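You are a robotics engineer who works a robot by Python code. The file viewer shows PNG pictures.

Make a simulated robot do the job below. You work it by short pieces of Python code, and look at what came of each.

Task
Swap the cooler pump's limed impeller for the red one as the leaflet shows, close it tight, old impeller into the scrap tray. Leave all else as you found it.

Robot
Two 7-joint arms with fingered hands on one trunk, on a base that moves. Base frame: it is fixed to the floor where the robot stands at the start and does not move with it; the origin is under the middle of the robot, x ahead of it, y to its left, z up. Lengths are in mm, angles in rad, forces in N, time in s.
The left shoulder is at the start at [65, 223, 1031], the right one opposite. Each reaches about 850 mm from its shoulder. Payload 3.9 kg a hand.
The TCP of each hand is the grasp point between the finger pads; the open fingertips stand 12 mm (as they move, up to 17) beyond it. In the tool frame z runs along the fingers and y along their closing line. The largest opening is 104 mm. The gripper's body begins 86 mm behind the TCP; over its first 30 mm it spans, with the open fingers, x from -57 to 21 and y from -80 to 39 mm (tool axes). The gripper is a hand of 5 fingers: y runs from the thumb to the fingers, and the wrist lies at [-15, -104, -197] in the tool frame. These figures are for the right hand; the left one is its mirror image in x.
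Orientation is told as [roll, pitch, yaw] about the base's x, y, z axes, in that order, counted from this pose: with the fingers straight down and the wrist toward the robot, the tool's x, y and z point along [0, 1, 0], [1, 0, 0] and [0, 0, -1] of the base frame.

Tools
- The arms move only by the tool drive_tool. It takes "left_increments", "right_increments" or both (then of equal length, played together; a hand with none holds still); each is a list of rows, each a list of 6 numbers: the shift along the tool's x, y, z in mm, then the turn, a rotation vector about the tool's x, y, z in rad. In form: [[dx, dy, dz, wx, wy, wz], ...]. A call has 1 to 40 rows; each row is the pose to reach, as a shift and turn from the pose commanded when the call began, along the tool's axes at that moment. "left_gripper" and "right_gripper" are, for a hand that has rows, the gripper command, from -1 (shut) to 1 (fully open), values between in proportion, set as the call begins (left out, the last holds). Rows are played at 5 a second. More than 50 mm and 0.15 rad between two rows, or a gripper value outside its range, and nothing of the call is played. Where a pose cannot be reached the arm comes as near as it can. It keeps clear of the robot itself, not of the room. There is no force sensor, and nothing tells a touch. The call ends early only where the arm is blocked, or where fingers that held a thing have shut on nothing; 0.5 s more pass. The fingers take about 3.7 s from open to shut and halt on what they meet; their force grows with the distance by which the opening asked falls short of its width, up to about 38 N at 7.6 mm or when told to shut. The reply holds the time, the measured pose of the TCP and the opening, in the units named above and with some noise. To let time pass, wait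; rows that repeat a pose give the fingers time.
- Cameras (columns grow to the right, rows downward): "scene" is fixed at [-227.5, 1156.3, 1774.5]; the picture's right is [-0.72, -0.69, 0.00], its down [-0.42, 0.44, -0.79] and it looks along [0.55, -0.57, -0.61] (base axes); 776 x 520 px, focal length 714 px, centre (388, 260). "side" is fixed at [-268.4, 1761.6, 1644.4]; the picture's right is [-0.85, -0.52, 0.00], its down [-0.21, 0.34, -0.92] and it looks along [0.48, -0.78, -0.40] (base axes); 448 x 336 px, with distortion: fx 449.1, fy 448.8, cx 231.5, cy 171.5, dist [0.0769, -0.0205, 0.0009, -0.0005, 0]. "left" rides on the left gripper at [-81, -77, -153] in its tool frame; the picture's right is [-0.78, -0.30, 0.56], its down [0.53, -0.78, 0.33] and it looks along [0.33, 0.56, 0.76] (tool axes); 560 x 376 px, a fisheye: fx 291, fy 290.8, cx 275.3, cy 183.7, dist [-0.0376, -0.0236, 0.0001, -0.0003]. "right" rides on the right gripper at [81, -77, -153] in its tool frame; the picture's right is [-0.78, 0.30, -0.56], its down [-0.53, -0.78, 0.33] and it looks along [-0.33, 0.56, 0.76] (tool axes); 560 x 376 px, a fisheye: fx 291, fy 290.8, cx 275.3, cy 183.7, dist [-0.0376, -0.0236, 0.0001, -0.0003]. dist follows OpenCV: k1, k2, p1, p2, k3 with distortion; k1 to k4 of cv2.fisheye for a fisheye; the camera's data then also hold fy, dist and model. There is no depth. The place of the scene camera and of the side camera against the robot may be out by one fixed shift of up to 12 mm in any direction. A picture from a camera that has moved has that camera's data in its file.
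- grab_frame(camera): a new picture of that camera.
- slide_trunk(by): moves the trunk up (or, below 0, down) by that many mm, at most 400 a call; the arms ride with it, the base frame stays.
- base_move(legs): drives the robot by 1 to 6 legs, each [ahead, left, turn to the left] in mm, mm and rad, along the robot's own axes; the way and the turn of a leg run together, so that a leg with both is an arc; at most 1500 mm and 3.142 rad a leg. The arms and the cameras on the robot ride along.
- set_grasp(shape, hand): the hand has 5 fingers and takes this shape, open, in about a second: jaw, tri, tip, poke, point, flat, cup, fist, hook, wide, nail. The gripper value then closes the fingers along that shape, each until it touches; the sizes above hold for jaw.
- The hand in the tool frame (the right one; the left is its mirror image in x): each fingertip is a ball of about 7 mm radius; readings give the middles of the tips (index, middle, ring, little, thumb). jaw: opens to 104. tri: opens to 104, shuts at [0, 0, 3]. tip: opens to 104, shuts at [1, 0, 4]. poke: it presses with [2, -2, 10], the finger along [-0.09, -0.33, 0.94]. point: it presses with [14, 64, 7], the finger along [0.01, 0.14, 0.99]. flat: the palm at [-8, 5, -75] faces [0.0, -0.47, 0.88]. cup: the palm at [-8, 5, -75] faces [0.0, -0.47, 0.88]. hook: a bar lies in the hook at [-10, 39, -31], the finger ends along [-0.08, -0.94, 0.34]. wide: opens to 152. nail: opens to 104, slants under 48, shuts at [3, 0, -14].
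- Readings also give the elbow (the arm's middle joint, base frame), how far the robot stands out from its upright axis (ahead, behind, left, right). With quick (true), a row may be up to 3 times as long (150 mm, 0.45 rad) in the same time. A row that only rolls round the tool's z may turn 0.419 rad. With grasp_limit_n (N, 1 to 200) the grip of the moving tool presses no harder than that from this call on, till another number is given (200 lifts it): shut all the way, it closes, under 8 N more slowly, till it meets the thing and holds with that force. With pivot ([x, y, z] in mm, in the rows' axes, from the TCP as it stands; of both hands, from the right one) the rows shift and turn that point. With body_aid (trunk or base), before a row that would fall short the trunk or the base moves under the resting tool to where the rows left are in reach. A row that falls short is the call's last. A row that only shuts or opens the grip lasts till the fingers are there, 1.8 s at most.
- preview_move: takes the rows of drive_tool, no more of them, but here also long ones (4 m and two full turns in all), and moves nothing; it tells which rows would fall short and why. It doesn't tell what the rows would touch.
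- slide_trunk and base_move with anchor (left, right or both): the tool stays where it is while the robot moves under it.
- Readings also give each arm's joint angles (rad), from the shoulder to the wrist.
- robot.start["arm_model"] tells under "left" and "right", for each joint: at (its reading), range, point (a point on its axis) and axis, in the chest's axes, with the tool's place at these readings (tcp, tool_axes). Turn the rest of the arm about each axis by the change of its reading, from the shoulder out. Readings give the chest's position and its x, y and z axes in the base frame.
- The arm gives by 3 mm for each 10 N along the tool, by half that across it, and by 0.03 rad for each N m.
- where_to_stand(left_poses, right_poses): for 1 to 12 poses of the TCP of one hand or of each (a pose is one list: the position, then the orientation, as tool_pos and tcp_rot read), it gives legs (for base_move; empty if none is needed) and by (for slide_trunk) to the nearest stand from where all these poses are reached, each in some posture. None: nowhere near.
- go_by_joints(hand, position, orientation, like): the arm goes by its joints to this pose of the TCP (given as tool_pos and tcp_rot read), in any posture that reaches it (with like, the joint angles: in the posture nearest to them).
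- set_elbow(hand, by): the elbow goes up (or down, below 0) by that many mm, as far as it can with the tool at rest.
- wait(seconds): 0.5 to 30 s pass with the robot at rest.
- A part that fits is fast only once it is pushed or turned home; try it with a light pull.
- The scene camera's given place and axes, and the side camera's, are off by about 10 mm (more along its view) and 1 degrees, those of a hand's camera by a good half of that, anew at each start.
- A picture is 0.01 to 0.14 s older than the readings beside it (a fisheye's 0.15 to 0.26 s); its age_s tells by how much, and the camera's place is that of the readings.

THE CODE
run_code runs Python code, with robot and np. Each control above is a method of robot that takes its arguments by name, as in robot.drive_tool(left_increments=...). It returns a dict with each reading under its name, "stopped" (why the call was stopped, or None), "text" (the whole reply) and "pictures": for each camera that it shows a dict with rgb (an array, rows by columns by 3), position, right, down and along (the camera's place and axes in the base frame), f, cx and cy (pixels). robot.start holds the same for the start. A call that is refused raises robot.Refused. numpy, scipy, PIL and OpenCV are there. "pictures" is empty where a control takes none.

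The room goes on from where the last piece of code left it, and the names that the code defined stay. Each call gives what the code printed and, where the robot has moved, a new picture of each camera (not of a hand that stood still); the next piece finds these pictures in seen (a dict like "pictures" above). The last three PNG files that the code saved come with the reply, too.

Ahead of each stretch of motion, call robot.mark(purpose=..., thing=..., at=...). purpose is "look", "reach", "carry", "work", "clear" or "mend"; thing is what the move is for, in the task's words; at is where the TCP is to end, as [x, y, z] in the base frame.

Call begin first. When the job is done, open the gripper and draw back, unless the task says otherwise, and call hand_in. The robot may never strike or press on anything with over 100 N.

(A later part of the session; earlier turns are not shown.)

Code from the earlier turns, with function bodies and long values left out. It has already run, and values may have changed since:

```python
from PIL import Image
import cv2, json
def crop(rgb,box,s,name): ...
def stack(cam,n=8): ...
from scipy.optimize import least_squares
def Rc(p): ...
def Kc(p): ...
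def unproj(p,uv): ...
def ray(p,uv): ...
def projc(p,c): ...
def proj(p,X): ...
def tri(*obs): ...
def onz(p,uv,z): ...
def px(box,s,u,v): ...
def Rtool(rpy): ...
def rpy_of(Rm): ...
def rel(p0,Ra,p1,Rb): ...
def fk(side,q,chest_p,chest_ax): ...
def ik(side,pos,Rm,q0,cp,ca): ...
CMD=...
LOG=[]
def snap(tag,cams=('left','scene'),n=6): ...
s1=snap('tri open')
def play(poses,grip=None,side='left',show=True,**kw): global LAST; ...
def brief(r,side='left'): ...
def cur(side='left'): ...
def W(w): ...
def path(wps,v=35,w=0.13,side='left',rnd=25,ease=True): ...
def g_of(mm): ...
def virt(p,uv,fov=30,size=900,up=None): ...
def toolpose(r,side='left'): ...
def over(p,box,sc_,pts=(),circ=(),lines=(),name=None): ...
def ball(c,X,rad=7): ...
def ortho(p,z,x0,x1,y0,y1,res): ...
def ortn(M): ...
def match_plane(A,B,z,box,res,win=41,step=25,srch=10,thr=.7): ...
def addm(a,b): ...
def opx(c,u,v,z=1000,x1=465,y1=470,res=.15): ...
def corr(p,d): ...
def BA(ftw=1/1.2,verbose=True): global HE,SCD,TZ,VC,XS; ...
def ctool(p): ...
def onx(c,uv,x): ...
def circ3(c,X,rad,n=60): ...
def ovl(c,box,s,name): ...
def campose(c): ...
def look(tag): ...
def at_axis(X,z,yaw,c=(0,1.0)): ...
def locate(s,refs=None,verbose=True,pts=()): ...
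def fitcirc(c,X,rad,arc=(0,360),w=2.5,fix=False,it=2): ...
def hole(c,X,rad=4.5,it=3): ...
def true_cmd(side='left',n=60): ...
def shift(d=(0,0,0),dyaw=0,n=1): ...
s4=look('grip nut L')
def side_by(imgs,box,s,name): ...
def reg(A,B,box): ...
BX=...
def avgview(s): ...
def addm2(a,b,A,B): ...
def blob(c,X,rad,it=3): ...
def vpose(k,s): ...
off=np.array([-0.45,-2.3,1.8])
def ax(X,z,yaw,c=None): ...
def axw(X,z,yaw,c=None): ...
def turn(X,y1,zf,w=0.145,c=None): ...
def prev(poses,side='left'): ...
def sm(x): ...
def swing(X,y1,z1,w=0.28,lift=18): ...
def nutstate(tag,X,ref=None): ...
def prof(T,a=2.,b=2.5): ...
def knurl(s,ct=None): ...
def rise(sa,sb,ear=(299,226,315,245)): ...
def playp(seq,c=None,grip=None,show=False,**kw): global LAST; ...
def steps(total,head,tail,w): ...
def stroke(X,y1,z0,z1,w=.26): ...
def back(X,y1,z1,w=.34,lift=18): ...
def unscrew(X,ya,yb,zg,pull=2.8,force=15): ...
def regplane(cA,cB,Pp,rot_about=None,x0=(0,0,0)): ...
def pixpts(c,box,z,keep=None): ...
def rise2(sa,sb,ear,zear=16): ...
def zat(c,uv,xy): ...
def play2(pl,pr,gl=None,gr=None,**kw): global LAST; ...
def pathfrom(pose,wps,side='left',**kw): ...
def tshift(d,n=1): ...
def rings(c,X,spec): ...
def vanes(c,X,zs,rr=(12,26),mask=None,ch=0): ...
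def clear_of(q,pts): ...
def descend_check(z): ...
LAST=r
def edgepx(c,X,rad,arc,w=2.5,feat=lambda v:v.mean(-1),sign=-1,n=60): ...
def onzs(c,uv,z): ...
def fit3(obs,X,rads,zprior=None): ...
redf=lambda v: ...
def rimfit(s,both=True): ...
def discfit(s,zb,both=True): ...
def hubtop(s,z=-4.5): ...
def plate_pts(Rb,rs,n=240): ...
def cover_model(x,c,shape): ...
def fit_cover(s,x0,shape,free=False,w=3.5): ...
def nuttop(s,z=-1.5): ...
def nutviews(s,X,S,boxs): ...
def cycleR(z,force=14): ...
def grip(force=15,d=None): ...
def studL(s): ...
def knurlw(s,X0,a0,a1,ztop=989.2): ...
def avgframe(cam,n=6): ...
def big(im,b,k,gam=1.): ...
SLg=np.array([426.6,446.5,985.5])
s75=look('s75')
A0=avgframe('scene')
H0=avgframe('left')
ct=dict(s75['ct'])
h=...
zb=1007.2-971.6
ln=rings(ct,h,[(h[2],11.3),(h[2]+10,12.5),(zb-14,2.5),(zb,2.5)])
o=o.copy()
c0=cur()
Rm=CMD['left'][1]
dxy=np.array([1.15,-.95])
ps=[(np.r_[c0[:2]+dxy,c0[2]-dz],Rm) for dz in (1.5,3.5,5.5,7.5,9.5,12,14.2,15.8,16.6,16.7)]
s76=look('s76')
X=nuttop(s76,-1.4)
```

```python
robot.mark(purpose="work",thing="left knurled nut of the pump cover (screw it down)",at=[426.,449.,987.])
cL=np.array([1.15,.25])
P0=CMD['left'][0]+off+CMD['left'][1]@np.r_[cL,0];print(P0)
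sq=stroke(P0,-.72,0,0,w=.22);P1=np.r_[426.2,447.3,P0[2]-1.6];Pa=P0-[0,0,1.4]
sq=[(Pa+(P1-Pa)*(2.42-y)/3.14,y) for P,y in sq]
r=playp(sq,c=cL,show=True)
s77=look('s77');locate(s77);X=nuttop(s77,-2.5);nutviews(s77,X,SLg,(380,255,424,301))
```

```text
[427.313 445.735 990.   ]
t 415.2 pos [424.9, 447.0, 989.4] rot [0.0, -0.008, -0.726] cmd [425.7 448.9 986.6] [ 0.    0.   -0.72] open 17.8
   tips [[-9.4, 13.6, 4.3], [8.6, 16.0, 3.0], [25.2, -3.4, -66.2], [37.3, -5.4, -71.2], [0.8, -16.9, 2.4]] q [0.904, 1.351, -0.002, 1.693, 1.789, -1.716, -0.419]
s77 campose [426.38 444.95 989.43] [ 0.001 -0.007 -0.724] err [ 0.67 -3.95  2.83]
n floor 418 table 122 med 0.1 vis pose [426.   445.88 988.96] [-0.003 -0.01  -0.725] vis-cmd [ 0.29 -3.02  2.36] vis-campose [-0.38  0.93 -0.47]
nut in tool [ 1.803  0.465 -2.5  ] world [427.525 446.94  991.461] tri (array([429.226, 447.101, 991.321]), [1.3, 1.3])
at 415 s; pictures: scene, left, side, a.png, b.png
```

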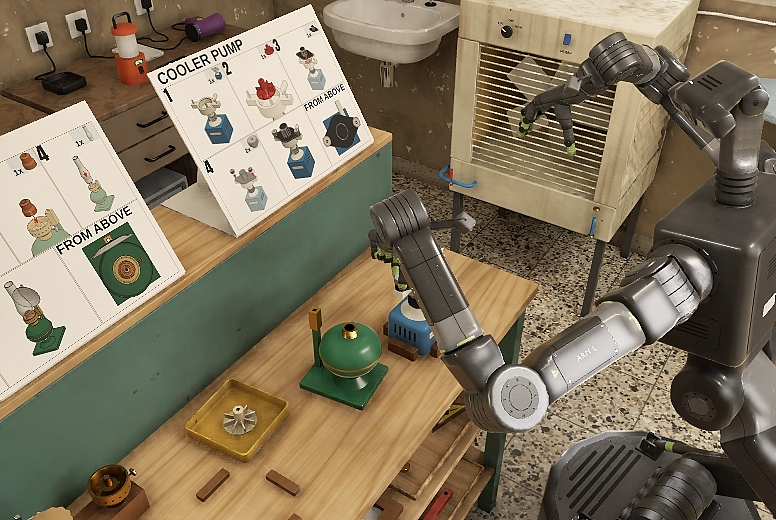

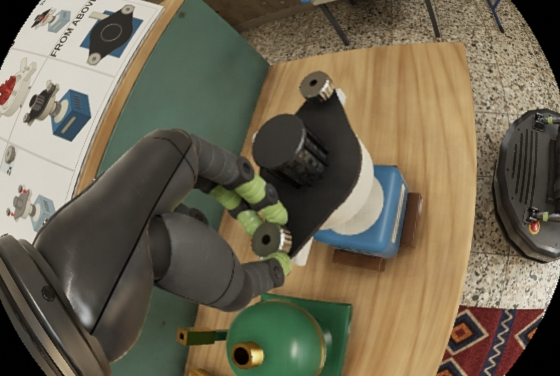

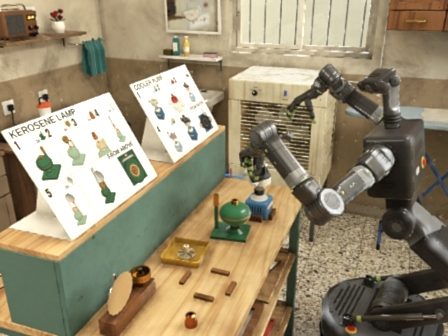

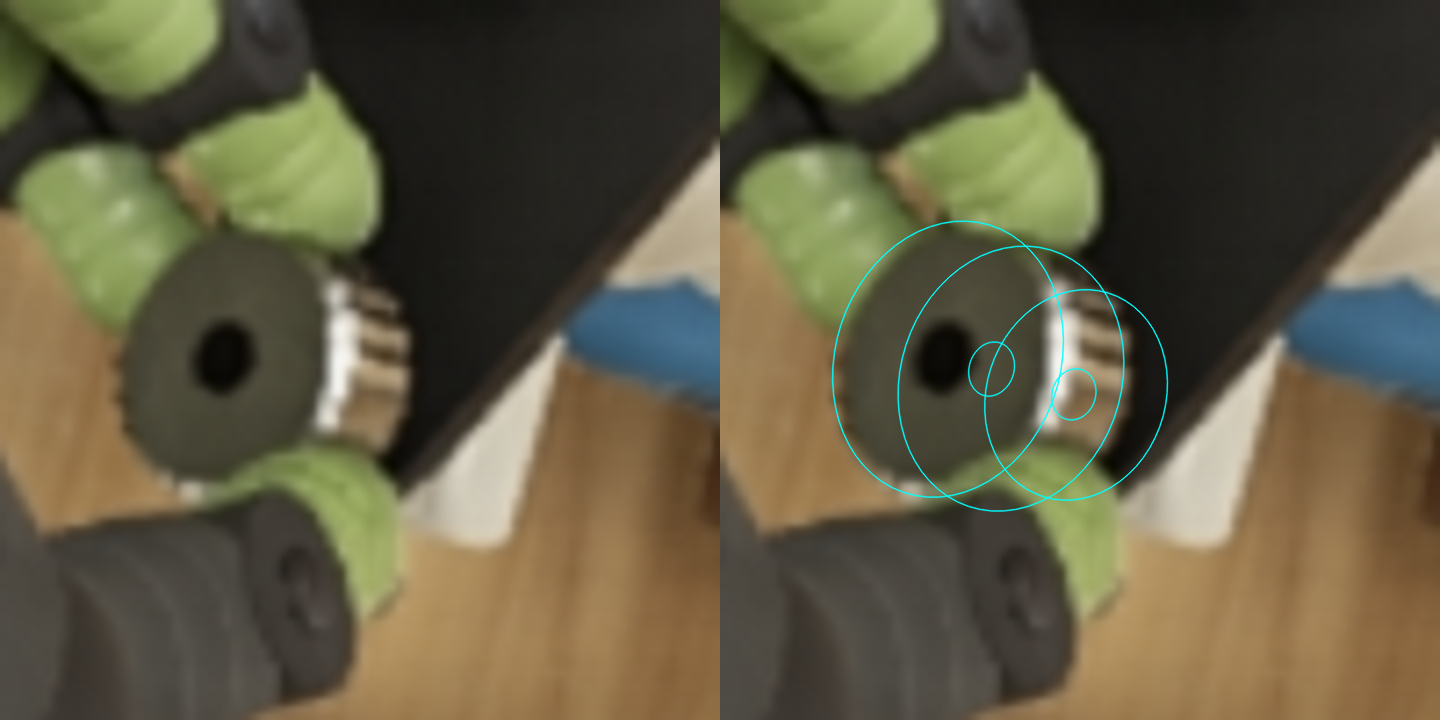

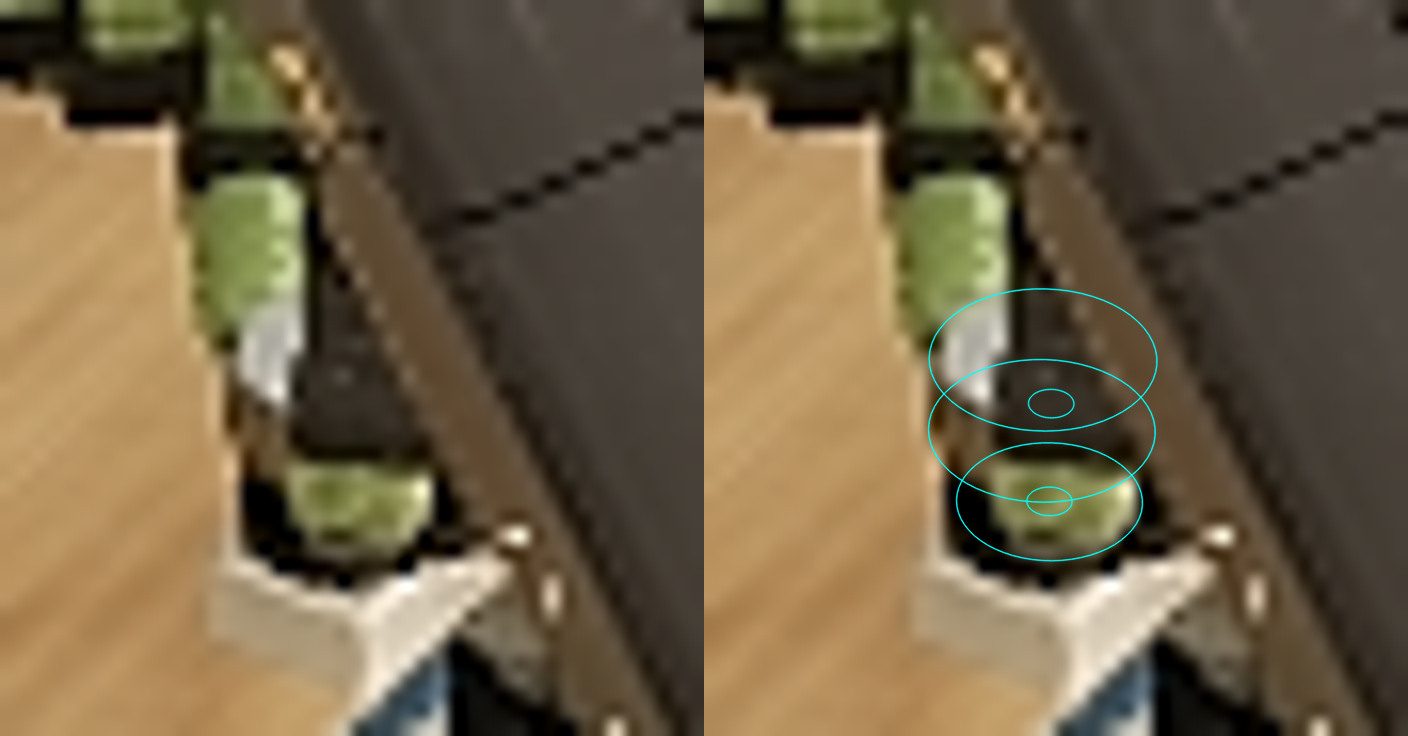

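```python
XA=np.array([427.0,445.9,0]);XB=np.array([426.0,447.3,0]);TL=[]
def earshift(s,ref=s4,zE=966.):
    uv=np.array([(u,v) for u in np.arange(296,316,.5) for v in np.arange(245,272,.5)])
    base=np.array([onz(s77['cv'],a,zE) for a in uv])
    def samp(ss,d):
        m=proj(ss['cv'],base+np.r_[d,0]).astype(np.float32);im=ss['left']['rgb'].astype(np.float32)
        im=cv2.GaussianBlur(im[...,2],(0,0),.8)
        from scipy.ndimage import map_coordinates
        o=map_coordinates(im,[m[:,1],m[:,0]],order=1);return (o-o.mean())/o.std()
    a=samp(s77,[0,0])
    o=least_squares(lambda d:samp(s,d)-a,[0.1,0.1],diff_step=None,x_scale=1,loss='soft_l1',f_scale=.3,jac=lambda d:np.c_[(samp(s,d+[.1,0])-samp(s,d-[.1,0]))/.2,(samp(s,d+[0,.1])-samp(s,d-[0,.1]))/.2])
    return o.x
def heightL(s):
    if 'cv' not in s: locate(s,verbose=False)
    X=hole(s['cv'],s['pv']+s['Rv']@hole(s['ct'],[1.2,2,s['pv'][2]-989.2]));X=onz(s['cv'],proj(s['cv'],X)[0],989.2);d=earshift(s)
    return X[:2]-d,d
for nm,s in [('s4',s4),('5',LOG[5]),('9',LOG[9]),('12',LOG[12]),('14',LOG[14]),('16',LOG[16]),('18',LOG[18]),('21',LOG[21]),('23',LOG[23]),('25',LOG[25]),('s77',s77)]: print(nm,heightL(s))
def cycleL(z,force=14,y1=-.72):
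    play(shift([0,0,.5]),grip=g_of(35),show=False);assert LAST['left_opening']>30,LAST['left_opening']
    playp(back(np.r_[XA[:2],z],2.42,z))
    sg=grip(force);nuttop(sg,-2)
    sq=stroke(XA,y1,0,0);sq=[(np.r_[(XA+(XB-XA)*(2.42-y)/3.14)[:2],z-.7],y) for P,y in sq]
    r=playp(sq)
    se=look('end');locate(se,verbose=False);print('  end pv',se['pv'],r['left_tcp_rot'],'open',r['left_opening'],'nut in tool',hole(se['ct'],[1.2,2.5,-2]),'H',heightL(se),r['t'])
    TL.append((sg,se));return z-.45
zL=cycleL(990.8)
Image.fromarray(np.hstack([over(s['ct'],(235,200,325,290),6) for s in [s77,TL[-1][0],TL[-1][1]]])).save('a.png')
```

```text
s4 (array([426.803, 446.567]), array([-1.89 ,  0.128]))
5 (array([426.803, 446.567]), array([-1.89 ,  0.128]))
9 (array([427.227, 446.839]), array([-1.924,  0.745]))
12 (array([427.845, 446.915]), array([-1.989,  0.935]))
14 (array([427.984, 446.836]), array([-1.897,  0.922]))
16 (array([428.323, 446.767]), array([-1.745,  1.094]))
18 (array([428.6  , 446.805]), array([-1.683,  0.959]))
21 (array([428.961, 447.071]), array([-1.784,  0.694]))
23 (array([429.386, 446.707]), array([-1.58 ,  1.229]))
25 (array([429.84 , 446.798]), array([-1.734,  1.258]))
s77 (array([429.254, 447.137]), array([-0.,  0.]))
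grip campose [429.9  445.95 989.06] [ 0.003 -0.001  2.418] err [-0.29 -1.44  0.06]
  pv [430.053 445.854 989.518] open 21.1 nut in tool [ 2.36   4.154 -1.   ] [[-9.0, 16.7, 3.7], [9.5, 18.9, 3.1]] [-0.4, -14.3, 2.6]
nut in tool [ 1.789  3.632 -2.   ] world [426.154 446.923 991.529] tri (array([426.811, 446.808, 992.606]), [0.2, 0.2])
end campose [423.7  447.5  989.01] [ 0.004 -0.004 -0.726] err [-0.01 -2.91  0.71]
  end pv [422.998 448.032 989.552] [0.002, -0.001, -0.726] open 20.2 nut in tool [ 1.858  3.685 -2.   ] H (array([428.991, 447.012]), array([-0.18,  0.2 ])) 426.8
at 427 s; pictures: scene, side, a.png
```

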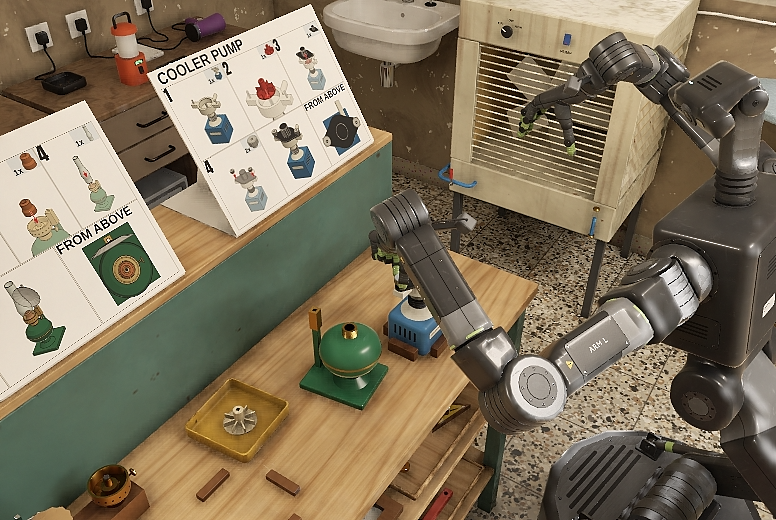

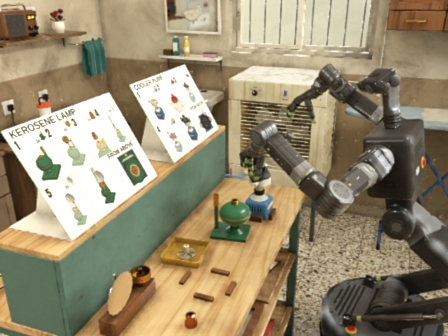

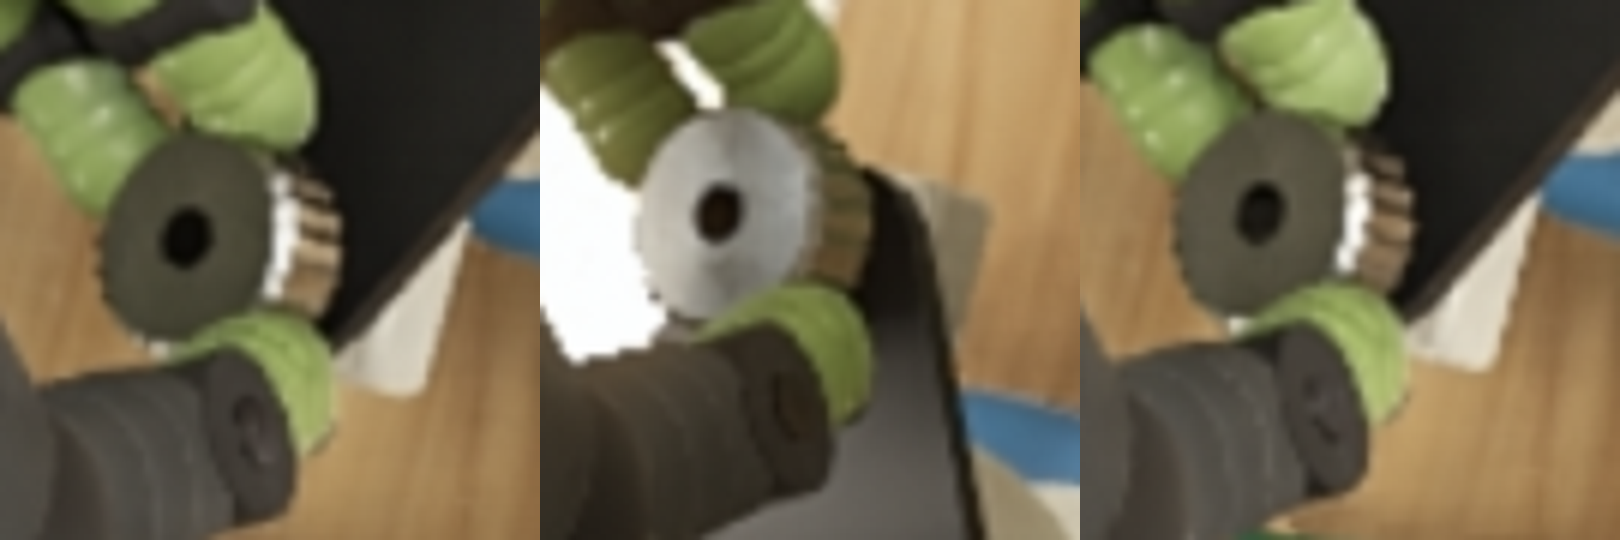

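```python
XA=np.array([426.3,446.4,0]);XB=np.array([426.4,447.1,0]);zL+=.4
for i in range(4):
    zL=cycleL(zL);print('---',zL,LAST['left_joint angles'],LAST['left_fingertips'])
Image.fromarray(np.hstack([over(t[1]['ct'],(235,200,325,290),4) for t in TL])).save('a.png')
```

```text
grip campose [427.13 447.87 990.86] [ 0.005 -0.004  2.416] err [-2.36 -0.01  1.91]
  pv [427.978 447.052 990.585] open 16.9 nut in tool [ 1.249  1.497 -1.   ] [[-9.2, 14.8, 3.3], [8.8, 16.6, 4.2]] [0.2, -15.3, 2.9]
nut in tool [ 0.685  0.992 -2.   ] world [426.792 447.199 992.591] tri (array([426.464, 447.086, 992.254]), [0.1, 0.1])
end campose [424.39 446.8  990.31] [ 0.002 -0.006 -0.72 ] err [ 0.28 -3.41  2.06]
  end pv [423.877 447.32  989.929] [0.002, -0.003, -0.72] open 15.9 nut in tool [ 0.274  0.972 -2.   ] H (array([428.267, 447.246]), array([-1.428, -0.12 ])) 437.8
--- 990.2999999999998 [1.002, 1.504, -0.237, 1.695, 1.916, -1.567, -0.461] [[-9.2, 15.5, 5.3], [8.8, 16.6, 4.2], [25.6, -4.0, -66.6], [36.9, -6.6, -69.6], [0.2, -15.3, 2.9]]
grip campose [427.79 446.33 989.97] [ 0.002 -0.004  2.419] err [-1.7  -1.56  1.47]
  pv [428.778 446.512 989.904] open 20.3 nut in tool [ 2.513  3.903 -1.   ] [[-8.9, 16.2, 3.5], [9.6, 20.1, 2.8]] [0.2, -13.3, 2.1]
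nut in tool [ 1.941  3.382 -2.   ] world [424.965 447.297 991.917] tri (array([425.152, 447.449, 991.995]), [0.2, 0.2])
end campose [422.72 446.14 989.86] [ 0.007 -0.007 -0.723] err [-1.38 -4.07  2.06]
  end pv [423.399 446.976 989.414] [0.004, -0.008, -0.723] open 18.1 nut in tool [ 3.083  2.771 -2.   ] H (array([428.669, 447.533]), array([0.573, 0.282])) 449.0
--- 989.8499999999998 [0.997, 1.51, -0.241, 1.702, 1.92, -1.557, -0.463] [[-8.9, 14.8, 4.1], [8.2, 18.7, 4.6], [25.3, -4.9, -65.7], [37.4, -5.5, -70.2], [0.2, -13.9, 2.8]]
grip campose [426.69 447.14 990.63] [ 0.003 -0.004  2.414] err [-2.81 -0.75  2.58]
  pv [428.247 446.953 990.403] open 20.3 nut in tool [ 1.188  2.31  -1.   ] [[-8.9, 16.5, 4.6], [9.0, 18.5, 3.8]] [0.0, -14.1, 2.3]
nut in tool [ 0.624  1.8   -2.   ] world [426.499 447.689 992.41 ] tri (array([426.041, 447.577, 991.889]), [0.1, 0.1])
end campose [424.07 447.26 990.19] [-0.001 -0.004 -0.724] err [-0.04 -2.95  2.84]
  end pv [423.692 447.425 988.931] [-0.003, -0.003, -0.726] open 19.5 nut in tool [ 1.211  1.66  -2.   ] H (array([427.633, 447.064]), array([-0.591,  0.335])) 460.1
--- 989.3999999999997 [0.899, 1.396, -0.038, 1.693, 1.827, -1.677, -0.431] [[-8.9, 16.5, 4.6], [9.0, 18.5, 3.8], [24.9, -3.9, -65.5], [37.3, -5.5, -70.7], [-1.1, -14.4, 1.6]]
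grip campose [427.44 446.96 989.06] [0.004 0.002 2.415] err [-2.06 -0.93  1.46]
  pv [428.844 446.727 988.855] open 19.6 nut in tool [ 1.861  3.271 -1.   ] [[-8.9, 16.2, 4.2], [9.0, 18.9, 3.1]] [0.1, -14.3, 1.4]
nut in tool [ 1.292  2.755 -2.   ] world [425.928 447.6   990.855] tri (array([425.623, 447.242, 990.859]), [0.4, 0.4])
end campose [422.88 446.67 988.89] [-0.004 -0.007 -0.728] err [-1.22 -3.54  1.99]
  end pv [423.378 447.585 988.499] [-0.004, -0.006, -0.726] open 18.8 nut in tool [ 1.314  2.111 -2.   ] H (array([427.394, 446.996]), array([-0.576,  0.329])) 470.8
--- 988.9499999999997 [0.998, 1.511, -0.253, 1.695, 1.93, -1.553, -0.471] [[-8.9, 16.2, 4.2], [9.0, 17.9, 2.9], [24.5, -4.7, -66.5], [37.0, -5.3, -69.9], [-0.3, -14.7, 3.1]]
at 471 s; pictures: scene, side, a.png
```

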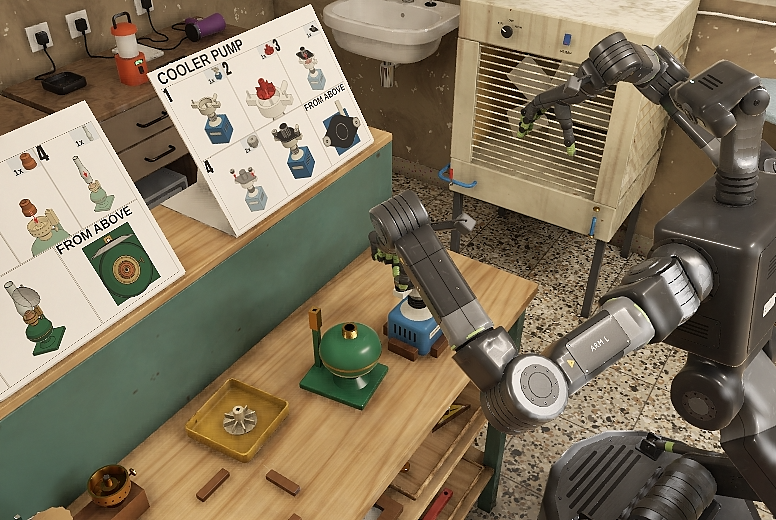

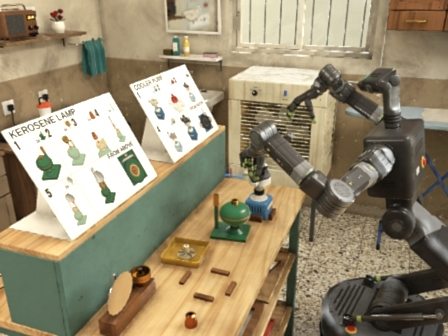

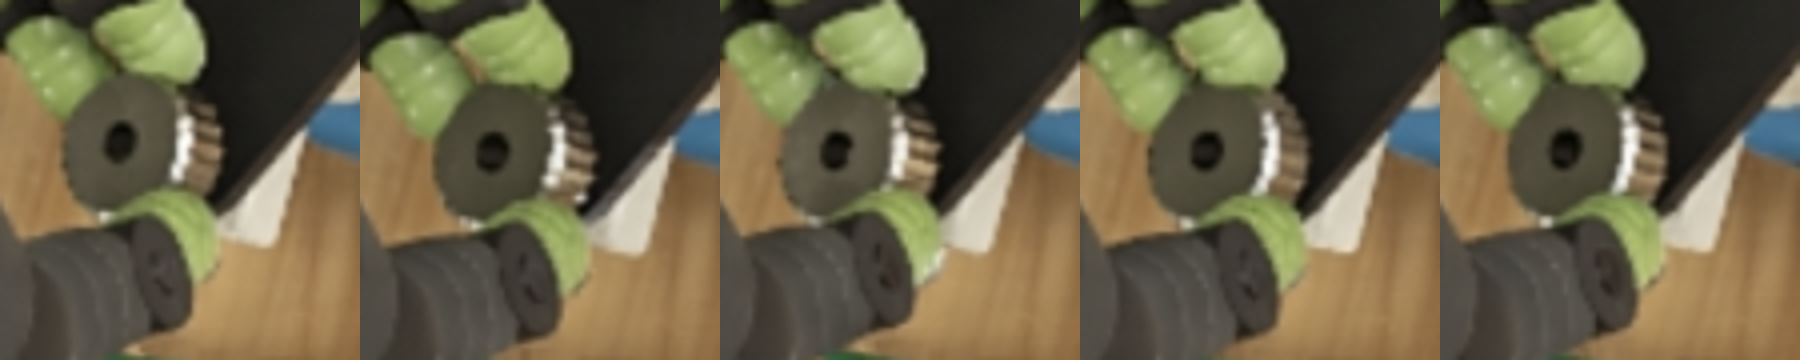

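```python
zL=cycleL(zL);print('---',zL,LAST['left_joint angles'],LAST['left_fingertips'])
play(shift([0,0,.5]),grip=g_of(35),show=False);assert LAST['left_opening']>30
s78e=look('s78e');print(heightL(s78e))
playp(back(np.r_[XA[:2],zL],2.42,zL))
s78o=look('s78o');locate(s78o,verbose=False);nuttop(s78o,-1)
Image.fromarray(np.hstack([over(s['ct'],(235,200,325,290),6) for s in [s78e,s4,s78o]])).save('a.png')
nuttop(LOG[11],1)
```

```text
grip campose [427.82 446.3  989.1 ] [-0.002 -0.002  2.42 ] err [-1.67 -1.59  1.95]
  pv [428.383 446.707 989.221] open 17.5 nut in tool [ 1.057  2.544 -1.   ] [[-9.1, 16.0, 4.2], [9.3, 18.6, 3.3]] [-1.6, -15.4, 2.8]
nut in tool [ 0.495  2.032 -2.   ] world [426.535 447.679 991.224] tri (array([426.016, 447.472, 990.728]), [0.2, 0.2])
end campose [422.62 448.36 988.58] [-0.001 -0.006 -0.721] err [-1.49 -1.85  2.13]
  end pv [423.361 447.424 988.496] [0.0, -0.005, -0.721] open 17.5 nut in tool [ 0.975  1.64  -2.   ] H (array([426.959, 446.882]), array([-0.739,  0.337])) 481.9
--- 988.4999999999997 [1.007, 1.513, -0.26, 1.698, 1.927, -1.552, -0.466] [[-9.1, 16.0, 4.2], [9.3, 18.6, 3.3], [25.2, -3.2, -65.8], [37.7, -6.2, -71.0], [-1.6, -15.4, 2.8]]
s78e campose [422.66 448.58 988.75] [-0.001 -0.005 -0.72 ] err [-1.44 -1.63  1.8 ]
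(array([427.068, 447.114]), array([-0.696,  0.033]))
s78o campose [427.37 447.38 989.14] [ 0.003 -0.005  2.42 ] err [-2.12 -0.51  2.44]
nut in tool [ 1.081  2.44  -1.   ] world [426.157 447.688 990.356] tri (array([426.558, 448.347, 990.121]), [0.8, 0.8])
nut in tool [0.655 1.599 1.   ] world [425.736 448.156 991.108] tri (array([425.621, 448.204, 990.875]), [0.1, 0.1])
at 487 s; pictures: scene, left, side, a.png
```

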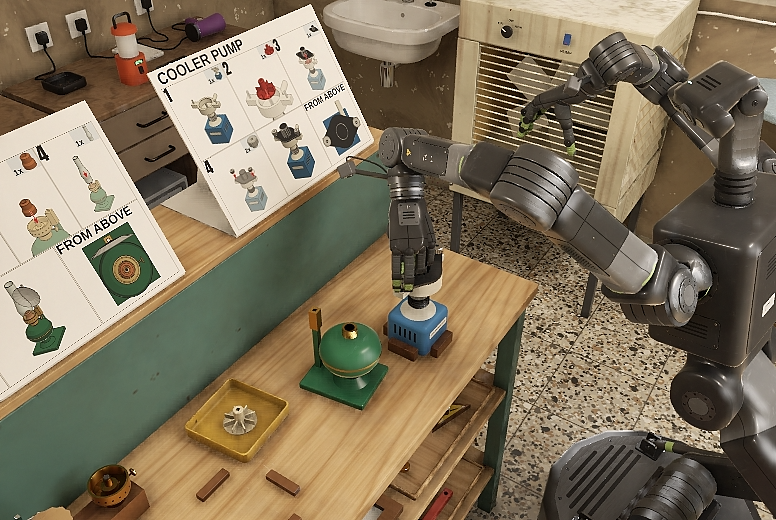

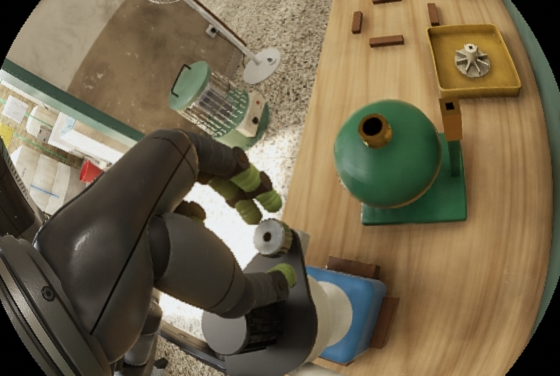

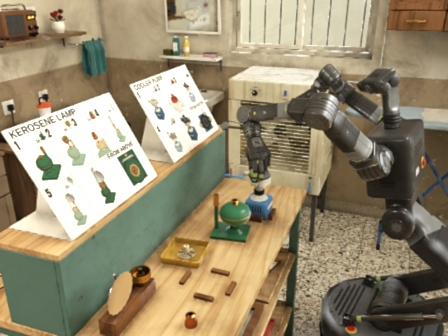

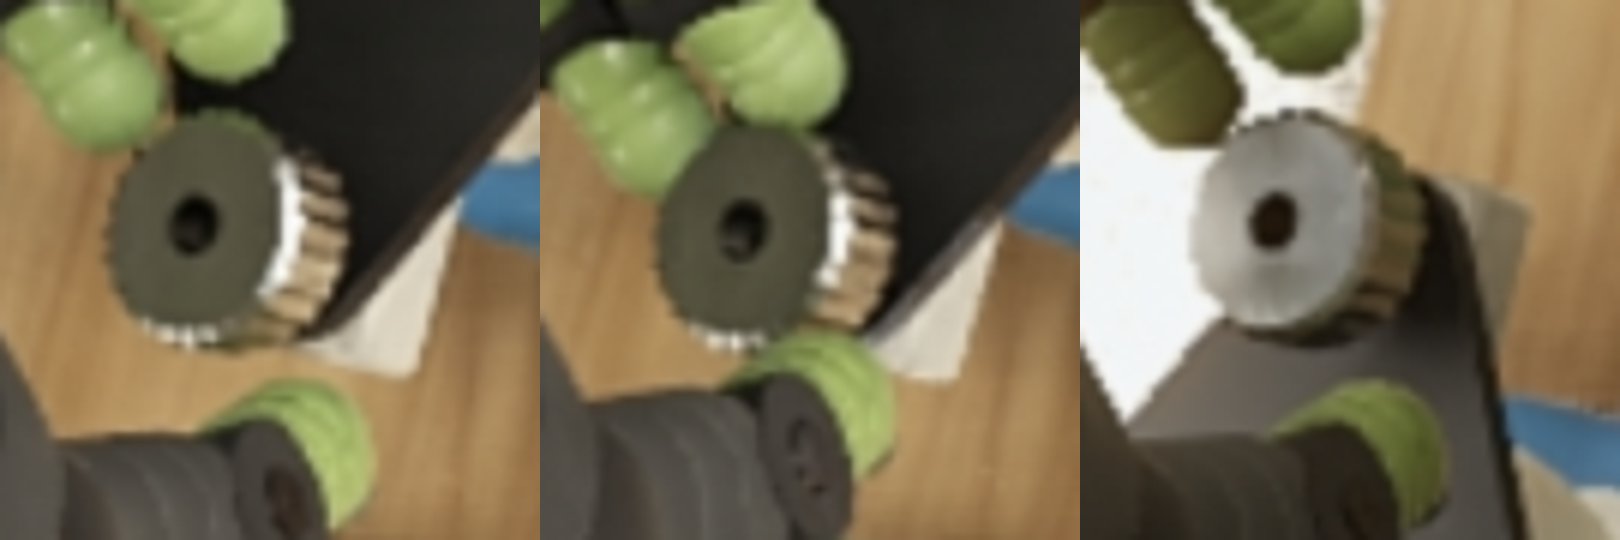

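```python
d=CMD['left'][1]@np.array([1.1,.6,.2])
s79=grip(24,d=d);nuttop(s79,-1)
cL=hole(s79['ct'],[1,2,-1.3])[:2]
P0=CMD['left'][0]+off+CMD['left'][1]@np.r_[cL,0];print(cL,P0)
PB=np.r_[XB[:2],P0[2]-.3]
fP=lambda y:P0+(PB-P0)*min(1,(2.42-y)/2.)
sq=[(fP(y),y) for P,y in stroke(P0,.6,0,0,w=.21)]
r=playp(sq,c=cL,show=True)
s80=look('s80');locate(s80,verbose=False);nuttop(s80,-1)
Image.fromarray(np.hstack([over(s['ct'],(235,200,315,280),7) for s in [s79,s80]]+[over(s80['sc'],(385,265,420,300),16)])).save('a.png')
for k in ('earL','body'):
    print(k,[reg(s1['scene']['rgb'],s['scene']['rgb'],BX[k]) for s in (s79,s80)])
```

```text
grip campose [426.92 447.52 987.63] [ 0.004 -0.007  2.421] err [-1.4   0.06  1.13]
  pv [426.953 446.918 988.612] open 16.9 nut in tool [ 0.421  1.342 -1.   ] [[-9.1, 15.0, 4.2], [9.0, 15.9, 4.3]] [-1.3, -16.4, 1.7]
nut in tool [ 0.421  1.342 -1.   ] world [425.674 447.487 989.621] tri (array([424.992, 446.672, 989.645]), [1.0, 1.0])
[0.253 1.191] [426.806 445.75  988.3  ]
t 492.3 pos [425.0, 446.3, 988.0] rot [0.004, 0.003, 0.597] cmd [426.  448.4 986.2] [0.  0.  0.6] open 15.3
   tips [[-10.0, 13.9, 3.9], [7.9, 15.7, 4.4], [25.3, -4.6, -64.9], [37.4, -6.0, -69.4], [-1.3, -16.4, 1.7]] q [0.398, 1.873, 0.154, 2.082, 1.428, -1.447, 1.124]
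s80 campose [426.42 445.85 988.96] [ 0.003 -0.     0.598] err [ 0.37 -2.54  2.74]
nut in tool [ 0.449  1.221 -1.   ] world [425.953 448.003 988.801] tri (array([426.045, 447.476, 989.683]), [0.2, 0.2])
earL [(array([-0.76, -0.07]), np.float64(0.28)), (array([-0.84, -0.05]), np.float64(0.25))]
body [(array([-0.66,  0.11]), np.float64(0.16)), (array([-0.66,  0.05]), np.float64(0.12))]
at 492 s; pictures: scene, left, side, a.png
```

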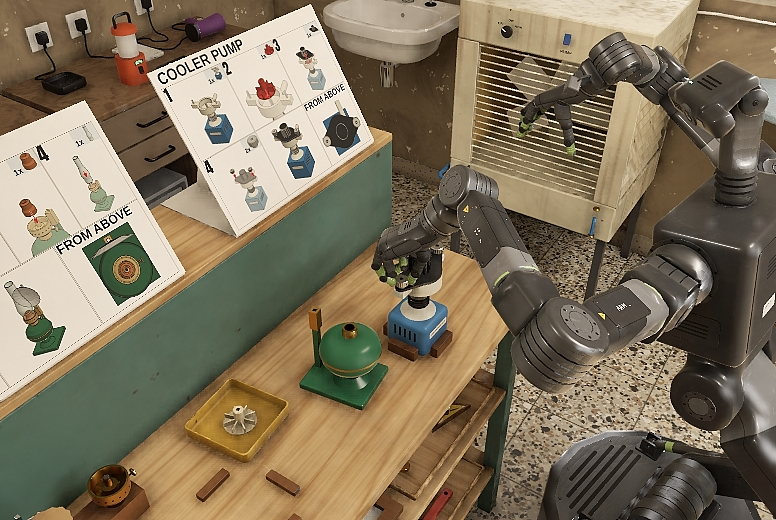

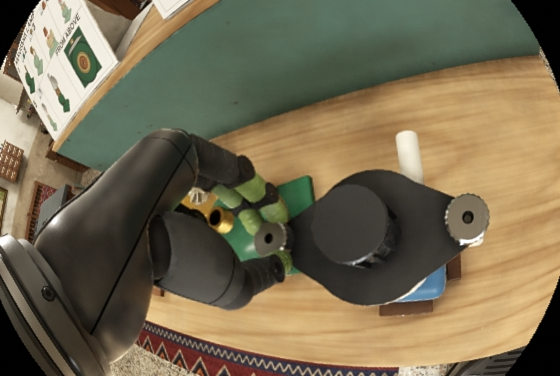

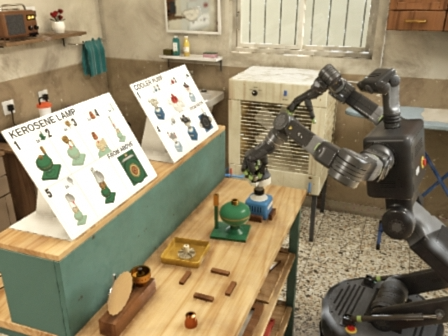

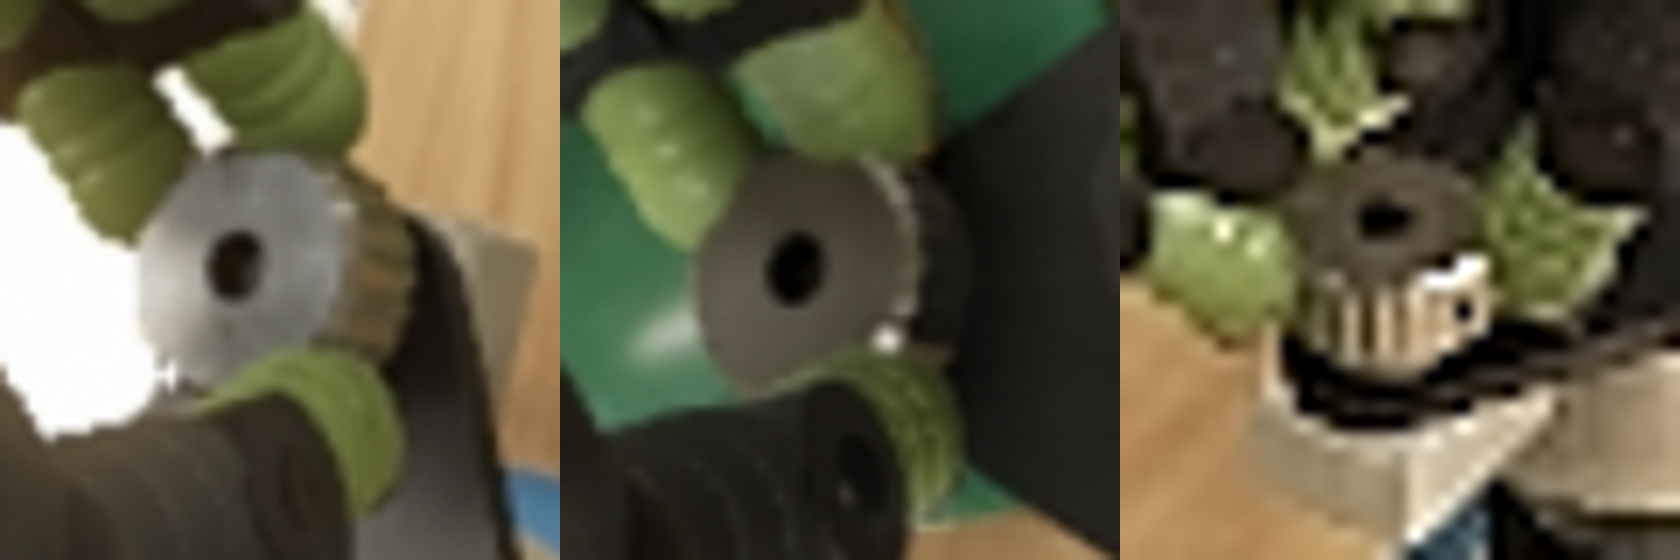

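```python
sq=[(fP(y)-[0,0,.1],y) for y in .6-np.array([.07,.21,.38,.55,.72,.89,1.05,1.19,1.28,1.315,1.32])]
r=playp(sq,c=cL,show=True)
s81=look('s81');locate(s81,verbose=False);print(hole(s81['ct'],[1,2,-1]),heightL(s81))
Image.fromarray(np.hstack([over(s['ct'],(235,200,315,280),7) for s in [s80,s81,s4]])).save('a.png')
for k in ('earL',):
    print(k,[reg(s1['scene']['rgb'],s['scene']['rgb'],BX[k]) for s in (s80,s81)])
```

```text
t 494.6 pos [425.1, 448.5, 988.0] rot [-0.002, -0.003, -0.72] cmd [425.8 450.  986.1] [ 0.    0.   -0.72] open 15.3
   tips [[-10.0, 13.9, 3.9], [7.9, 15.7, 4.4], [25.3, -4.6, -64.9], [37.4, -6.0, -69.4], [-1.3, -15.8, 3.0]] q [1.004, 1.494, -0.241, 1.693, 1.908, -1.569, -0.457]
s81 campose [424.77 446.86 987.68] [-0.002 -0.004 -0.719] err [-1.02 -3.13  1.58]
[ 0.465  0.862 -1.   ] (array([426.758, 446.984]), array([-1.001,  0.37 ]))
earL [(array([-0.84, -0.05]), np.float64(0.25)), (array([-0.74, -0.14]), np.float64(0.2))]
at 495 s; pictures: scene, left, side, a.png
```

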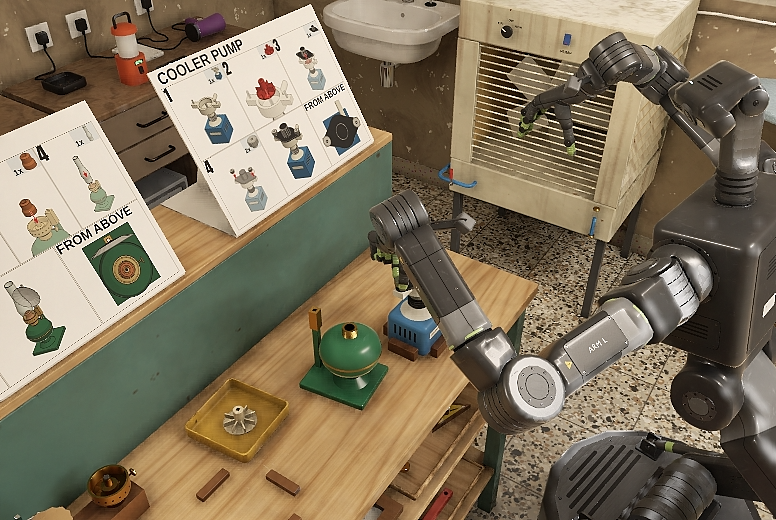

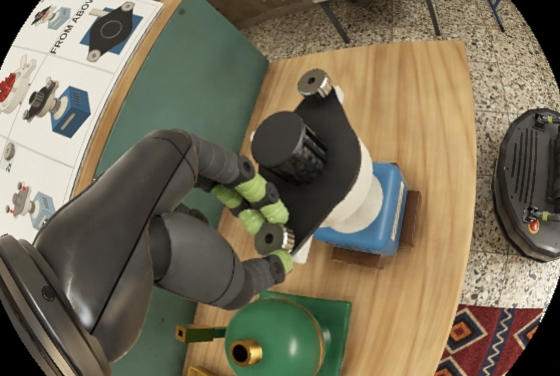

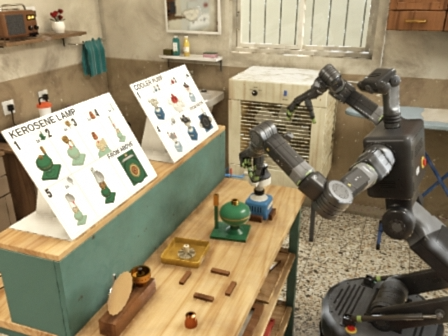

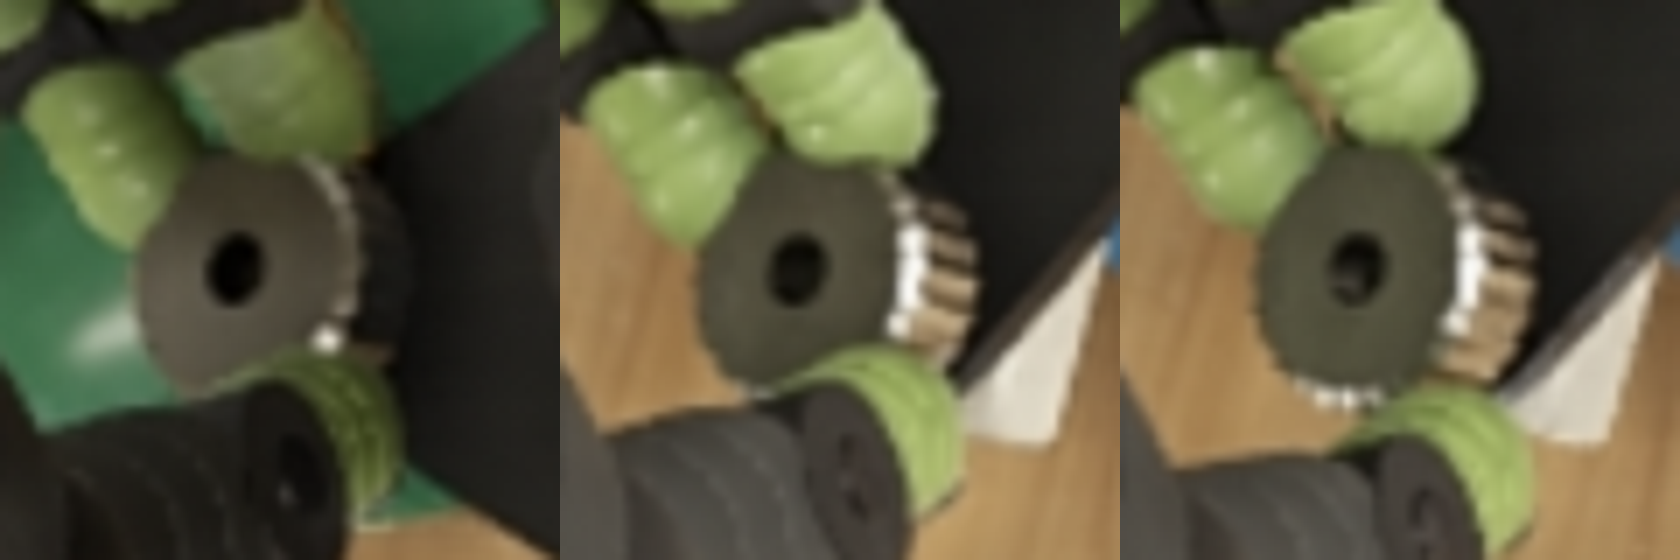

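```python
play(shift([0,0,.4]),grip=g_of(35),show=False);assert LAST['left_opening']>30
s82=look('s82');locate(s82,verbose=False);h=hole(s82['ct'],[1,2,-1]);print(h,heightL(s82));H0=avgframe('left')
cL=np.array([-.2,1.7])
Pn=CMD['left'][0]+off+CMD['left'][1]@np.r_[h[:2],0];Pn[2]=988.6;print(Pn)
Pc=CMD['left'][0]+off+CMD['left'][1]@np.r_[cL,0]
aa=np.array([.09,.25,.5,.8,1.1,1.35,1.5,1.57])
playp([(Pc+(Pn-Pc)*a/1.57,-.72+a) for a in aa],c=cL)
s83=grip(24);nuttop(s83,-1)
r=playp([(Pn-[0,0,.3],.85-a) for a in (.06,.19,.35,.51,.67,.83,.98,1.08,1.1)],c=cL,show=True)
s84=look('s84');locate(s84,verbose=False);nuttop(s84,-1)
Image.fromarray(np.hstack([over(s['ct'],(235,200,315,280),7) for s in [s83,s84]]+[over(s84['sc'],(385,265,420,300),16)])).save('a.png')
for k in ('earL','body'):
    print(k,[reg(s1['scene']['rgb'],s['scene']['rgb'],BX[k]) for s in (s83,s84)])
```

```text
s82 campose [425.33 447.75 989.48] [-0.003 -0.004 -0.724] err [-0.45 -2.24  2.98]
[-0.166  0.889 -1.   ] (array([426.632, 446.672]), array([-0.922,  0.534]))
[425.897 446.984 988.6  ]
grip campose [425.02 446.5  990.12] [-0.001 -0.003  0.845] err [-0.05 -1.64  3.32]
  pv [425.105 446.354 988.814] open 18.4 nut in tool [-0.014  1.051 -1.   ] [[-7.2, 15.9, 4.1], [9.8, 15.5, 3.9]] [-0.2, -14.9, 2.1]
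nut in tool [-0.014  1.051 -1.   ] world [425.811 447.13  989.816] tri (array([426.321, 447.901, 989.381]), [0.7, 0.7])
t 502.7 pos [424.6, 449.1, 989.9] rot [0.0, -0.002, -0.245] cmd [424.7 449.9 986.5] [ 0.    0.   -0.25] open 16.3
   tips [[-8.7, 15.4, 4.0], [8.1, 16.2, 4.2], [25.0, -4.7, -65.4], [36.7, -5.7, -70.9], [-2.2, -15.6, 2.8]] q [0.967, 1.709, -0.337, 1.892, 1.784, -1.304, 0.047]
s84 campose [424.86 447.07 987.87] [ 0.002 -0.004 -0.246] err [ 0.11 -2.82  1.37]
nut in tool [-0.596  0.32  -1.   ] world [424.709 447.285 989.787] tri (array([425.572, 447.722, 989.08 ]), [0.4, 0.4])
earL [(array([-0.82, -0.23]), np.float64(0.32)), (array([-0.43,  0.16]), np.float64(0.21))]
body [(array([-0.59,  0.1 ]), np.float64(0.13)), (array([-0.52,  0.17]), np.float64(0.12))]
at 503 s; pictures: scene, left, side, a.png
```

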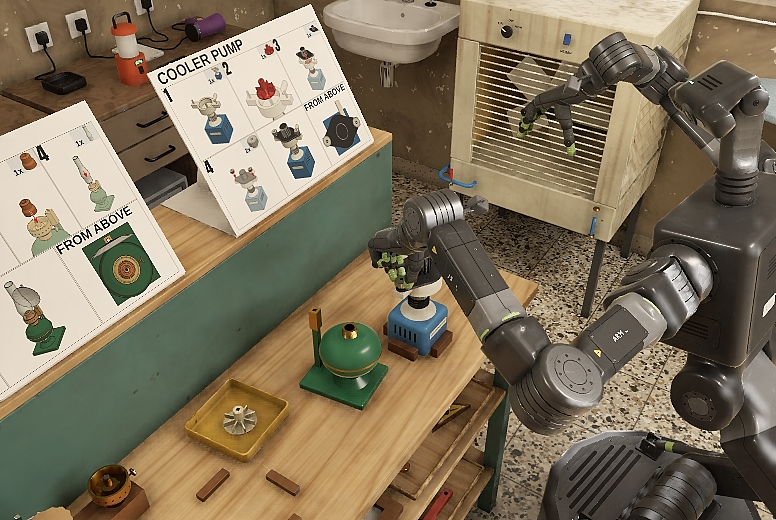

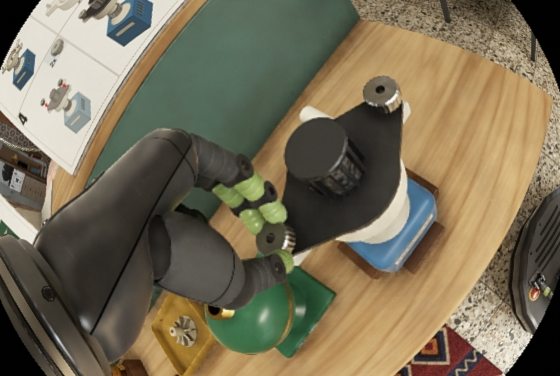

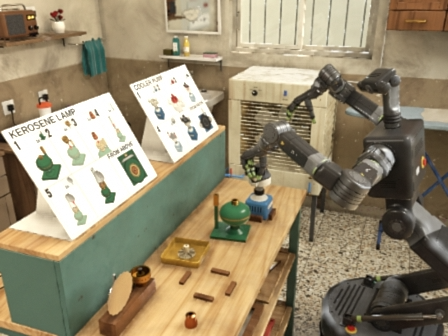

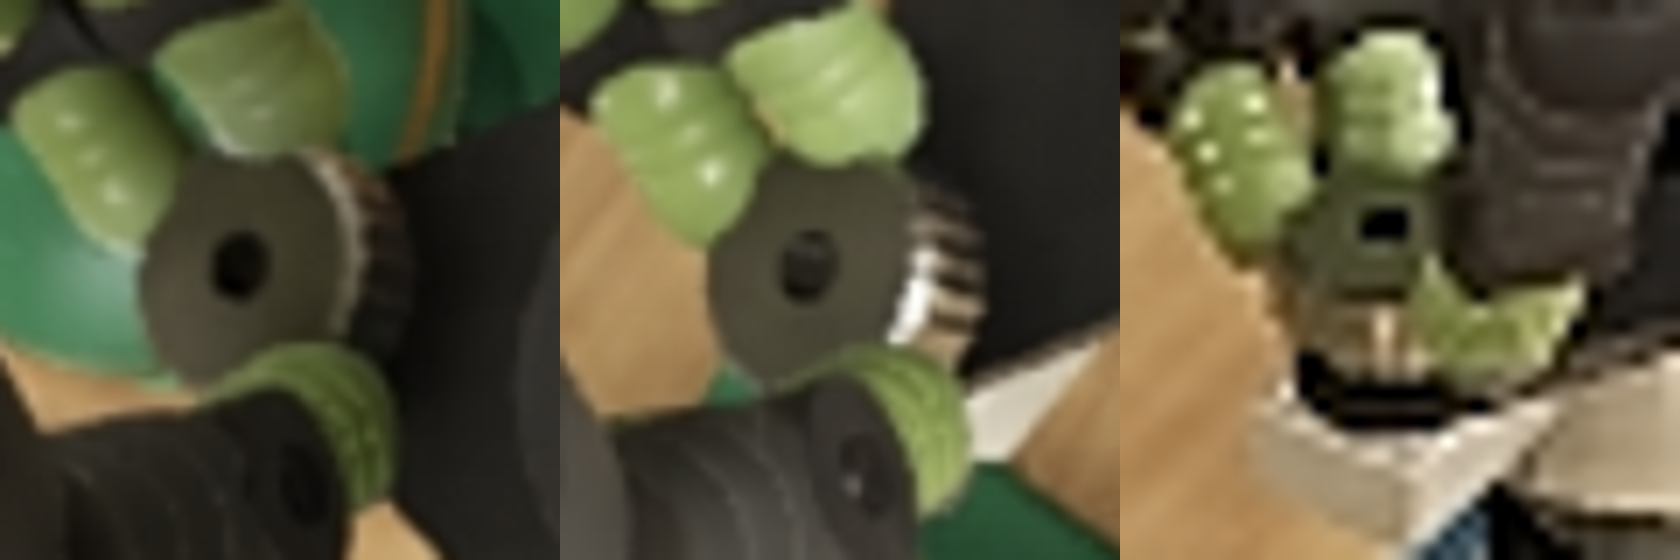

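```python
r=playp([(Pn-[0,0,.3],-.25-a) for a in (.08,.22,.36,.46,.47)],c=cL,show=True)
s85=look('s85');locate(s85,verbose=False);print(hole(s85['ct'],[0,1,-1]),heightL(s85))
Image.fromarray(np.hstack([over(s['ct'],(235,200,315,280),9) for s in [s84,s85]])).save('a.png')
Image.fromarray(np.vstack([knurl(s) for s in (s83,s84,s85)])).resize((1040,468)).save('c.png')
print([reg(s1['scene']['rgb'],s['scene']['rgb'],BX['earL']) for s in (s84,s85)])
```

```text
t 504.1 pos [425.0, 449.6, 989.8] rot [-0.001, 0.003, -0.719] cmd [425.2 450.6 986.5] [ 0.    0.   -0.72] open 16.5
   tips [[-9.0, 15.7, 4.6], [9.9, 14.3, 3.5], [25.0, -4.7, -65.4], [36.7, -5.7, -70.9], [-4.1, -16.9, 1.8]] q [1.033, 1.497, -0.272, 1.693, 1.909, -1.571, -0.459]
s85 campose [424.37 447.46 988.58] [ 0.001  0.001 -0.719] err [-0.83 -3.09  2.08]
[-0.965  0.841 -1.   ] (array([426.349, 446.313]), array([-1.384,  0.861]))
[(array([-0.43,  0.16]), np.float64(0.21)), (array([-0.71, -0.09]), np.float64(0.23))]
at 504 s; pictures: scene, left, side, a.png, c.png
```

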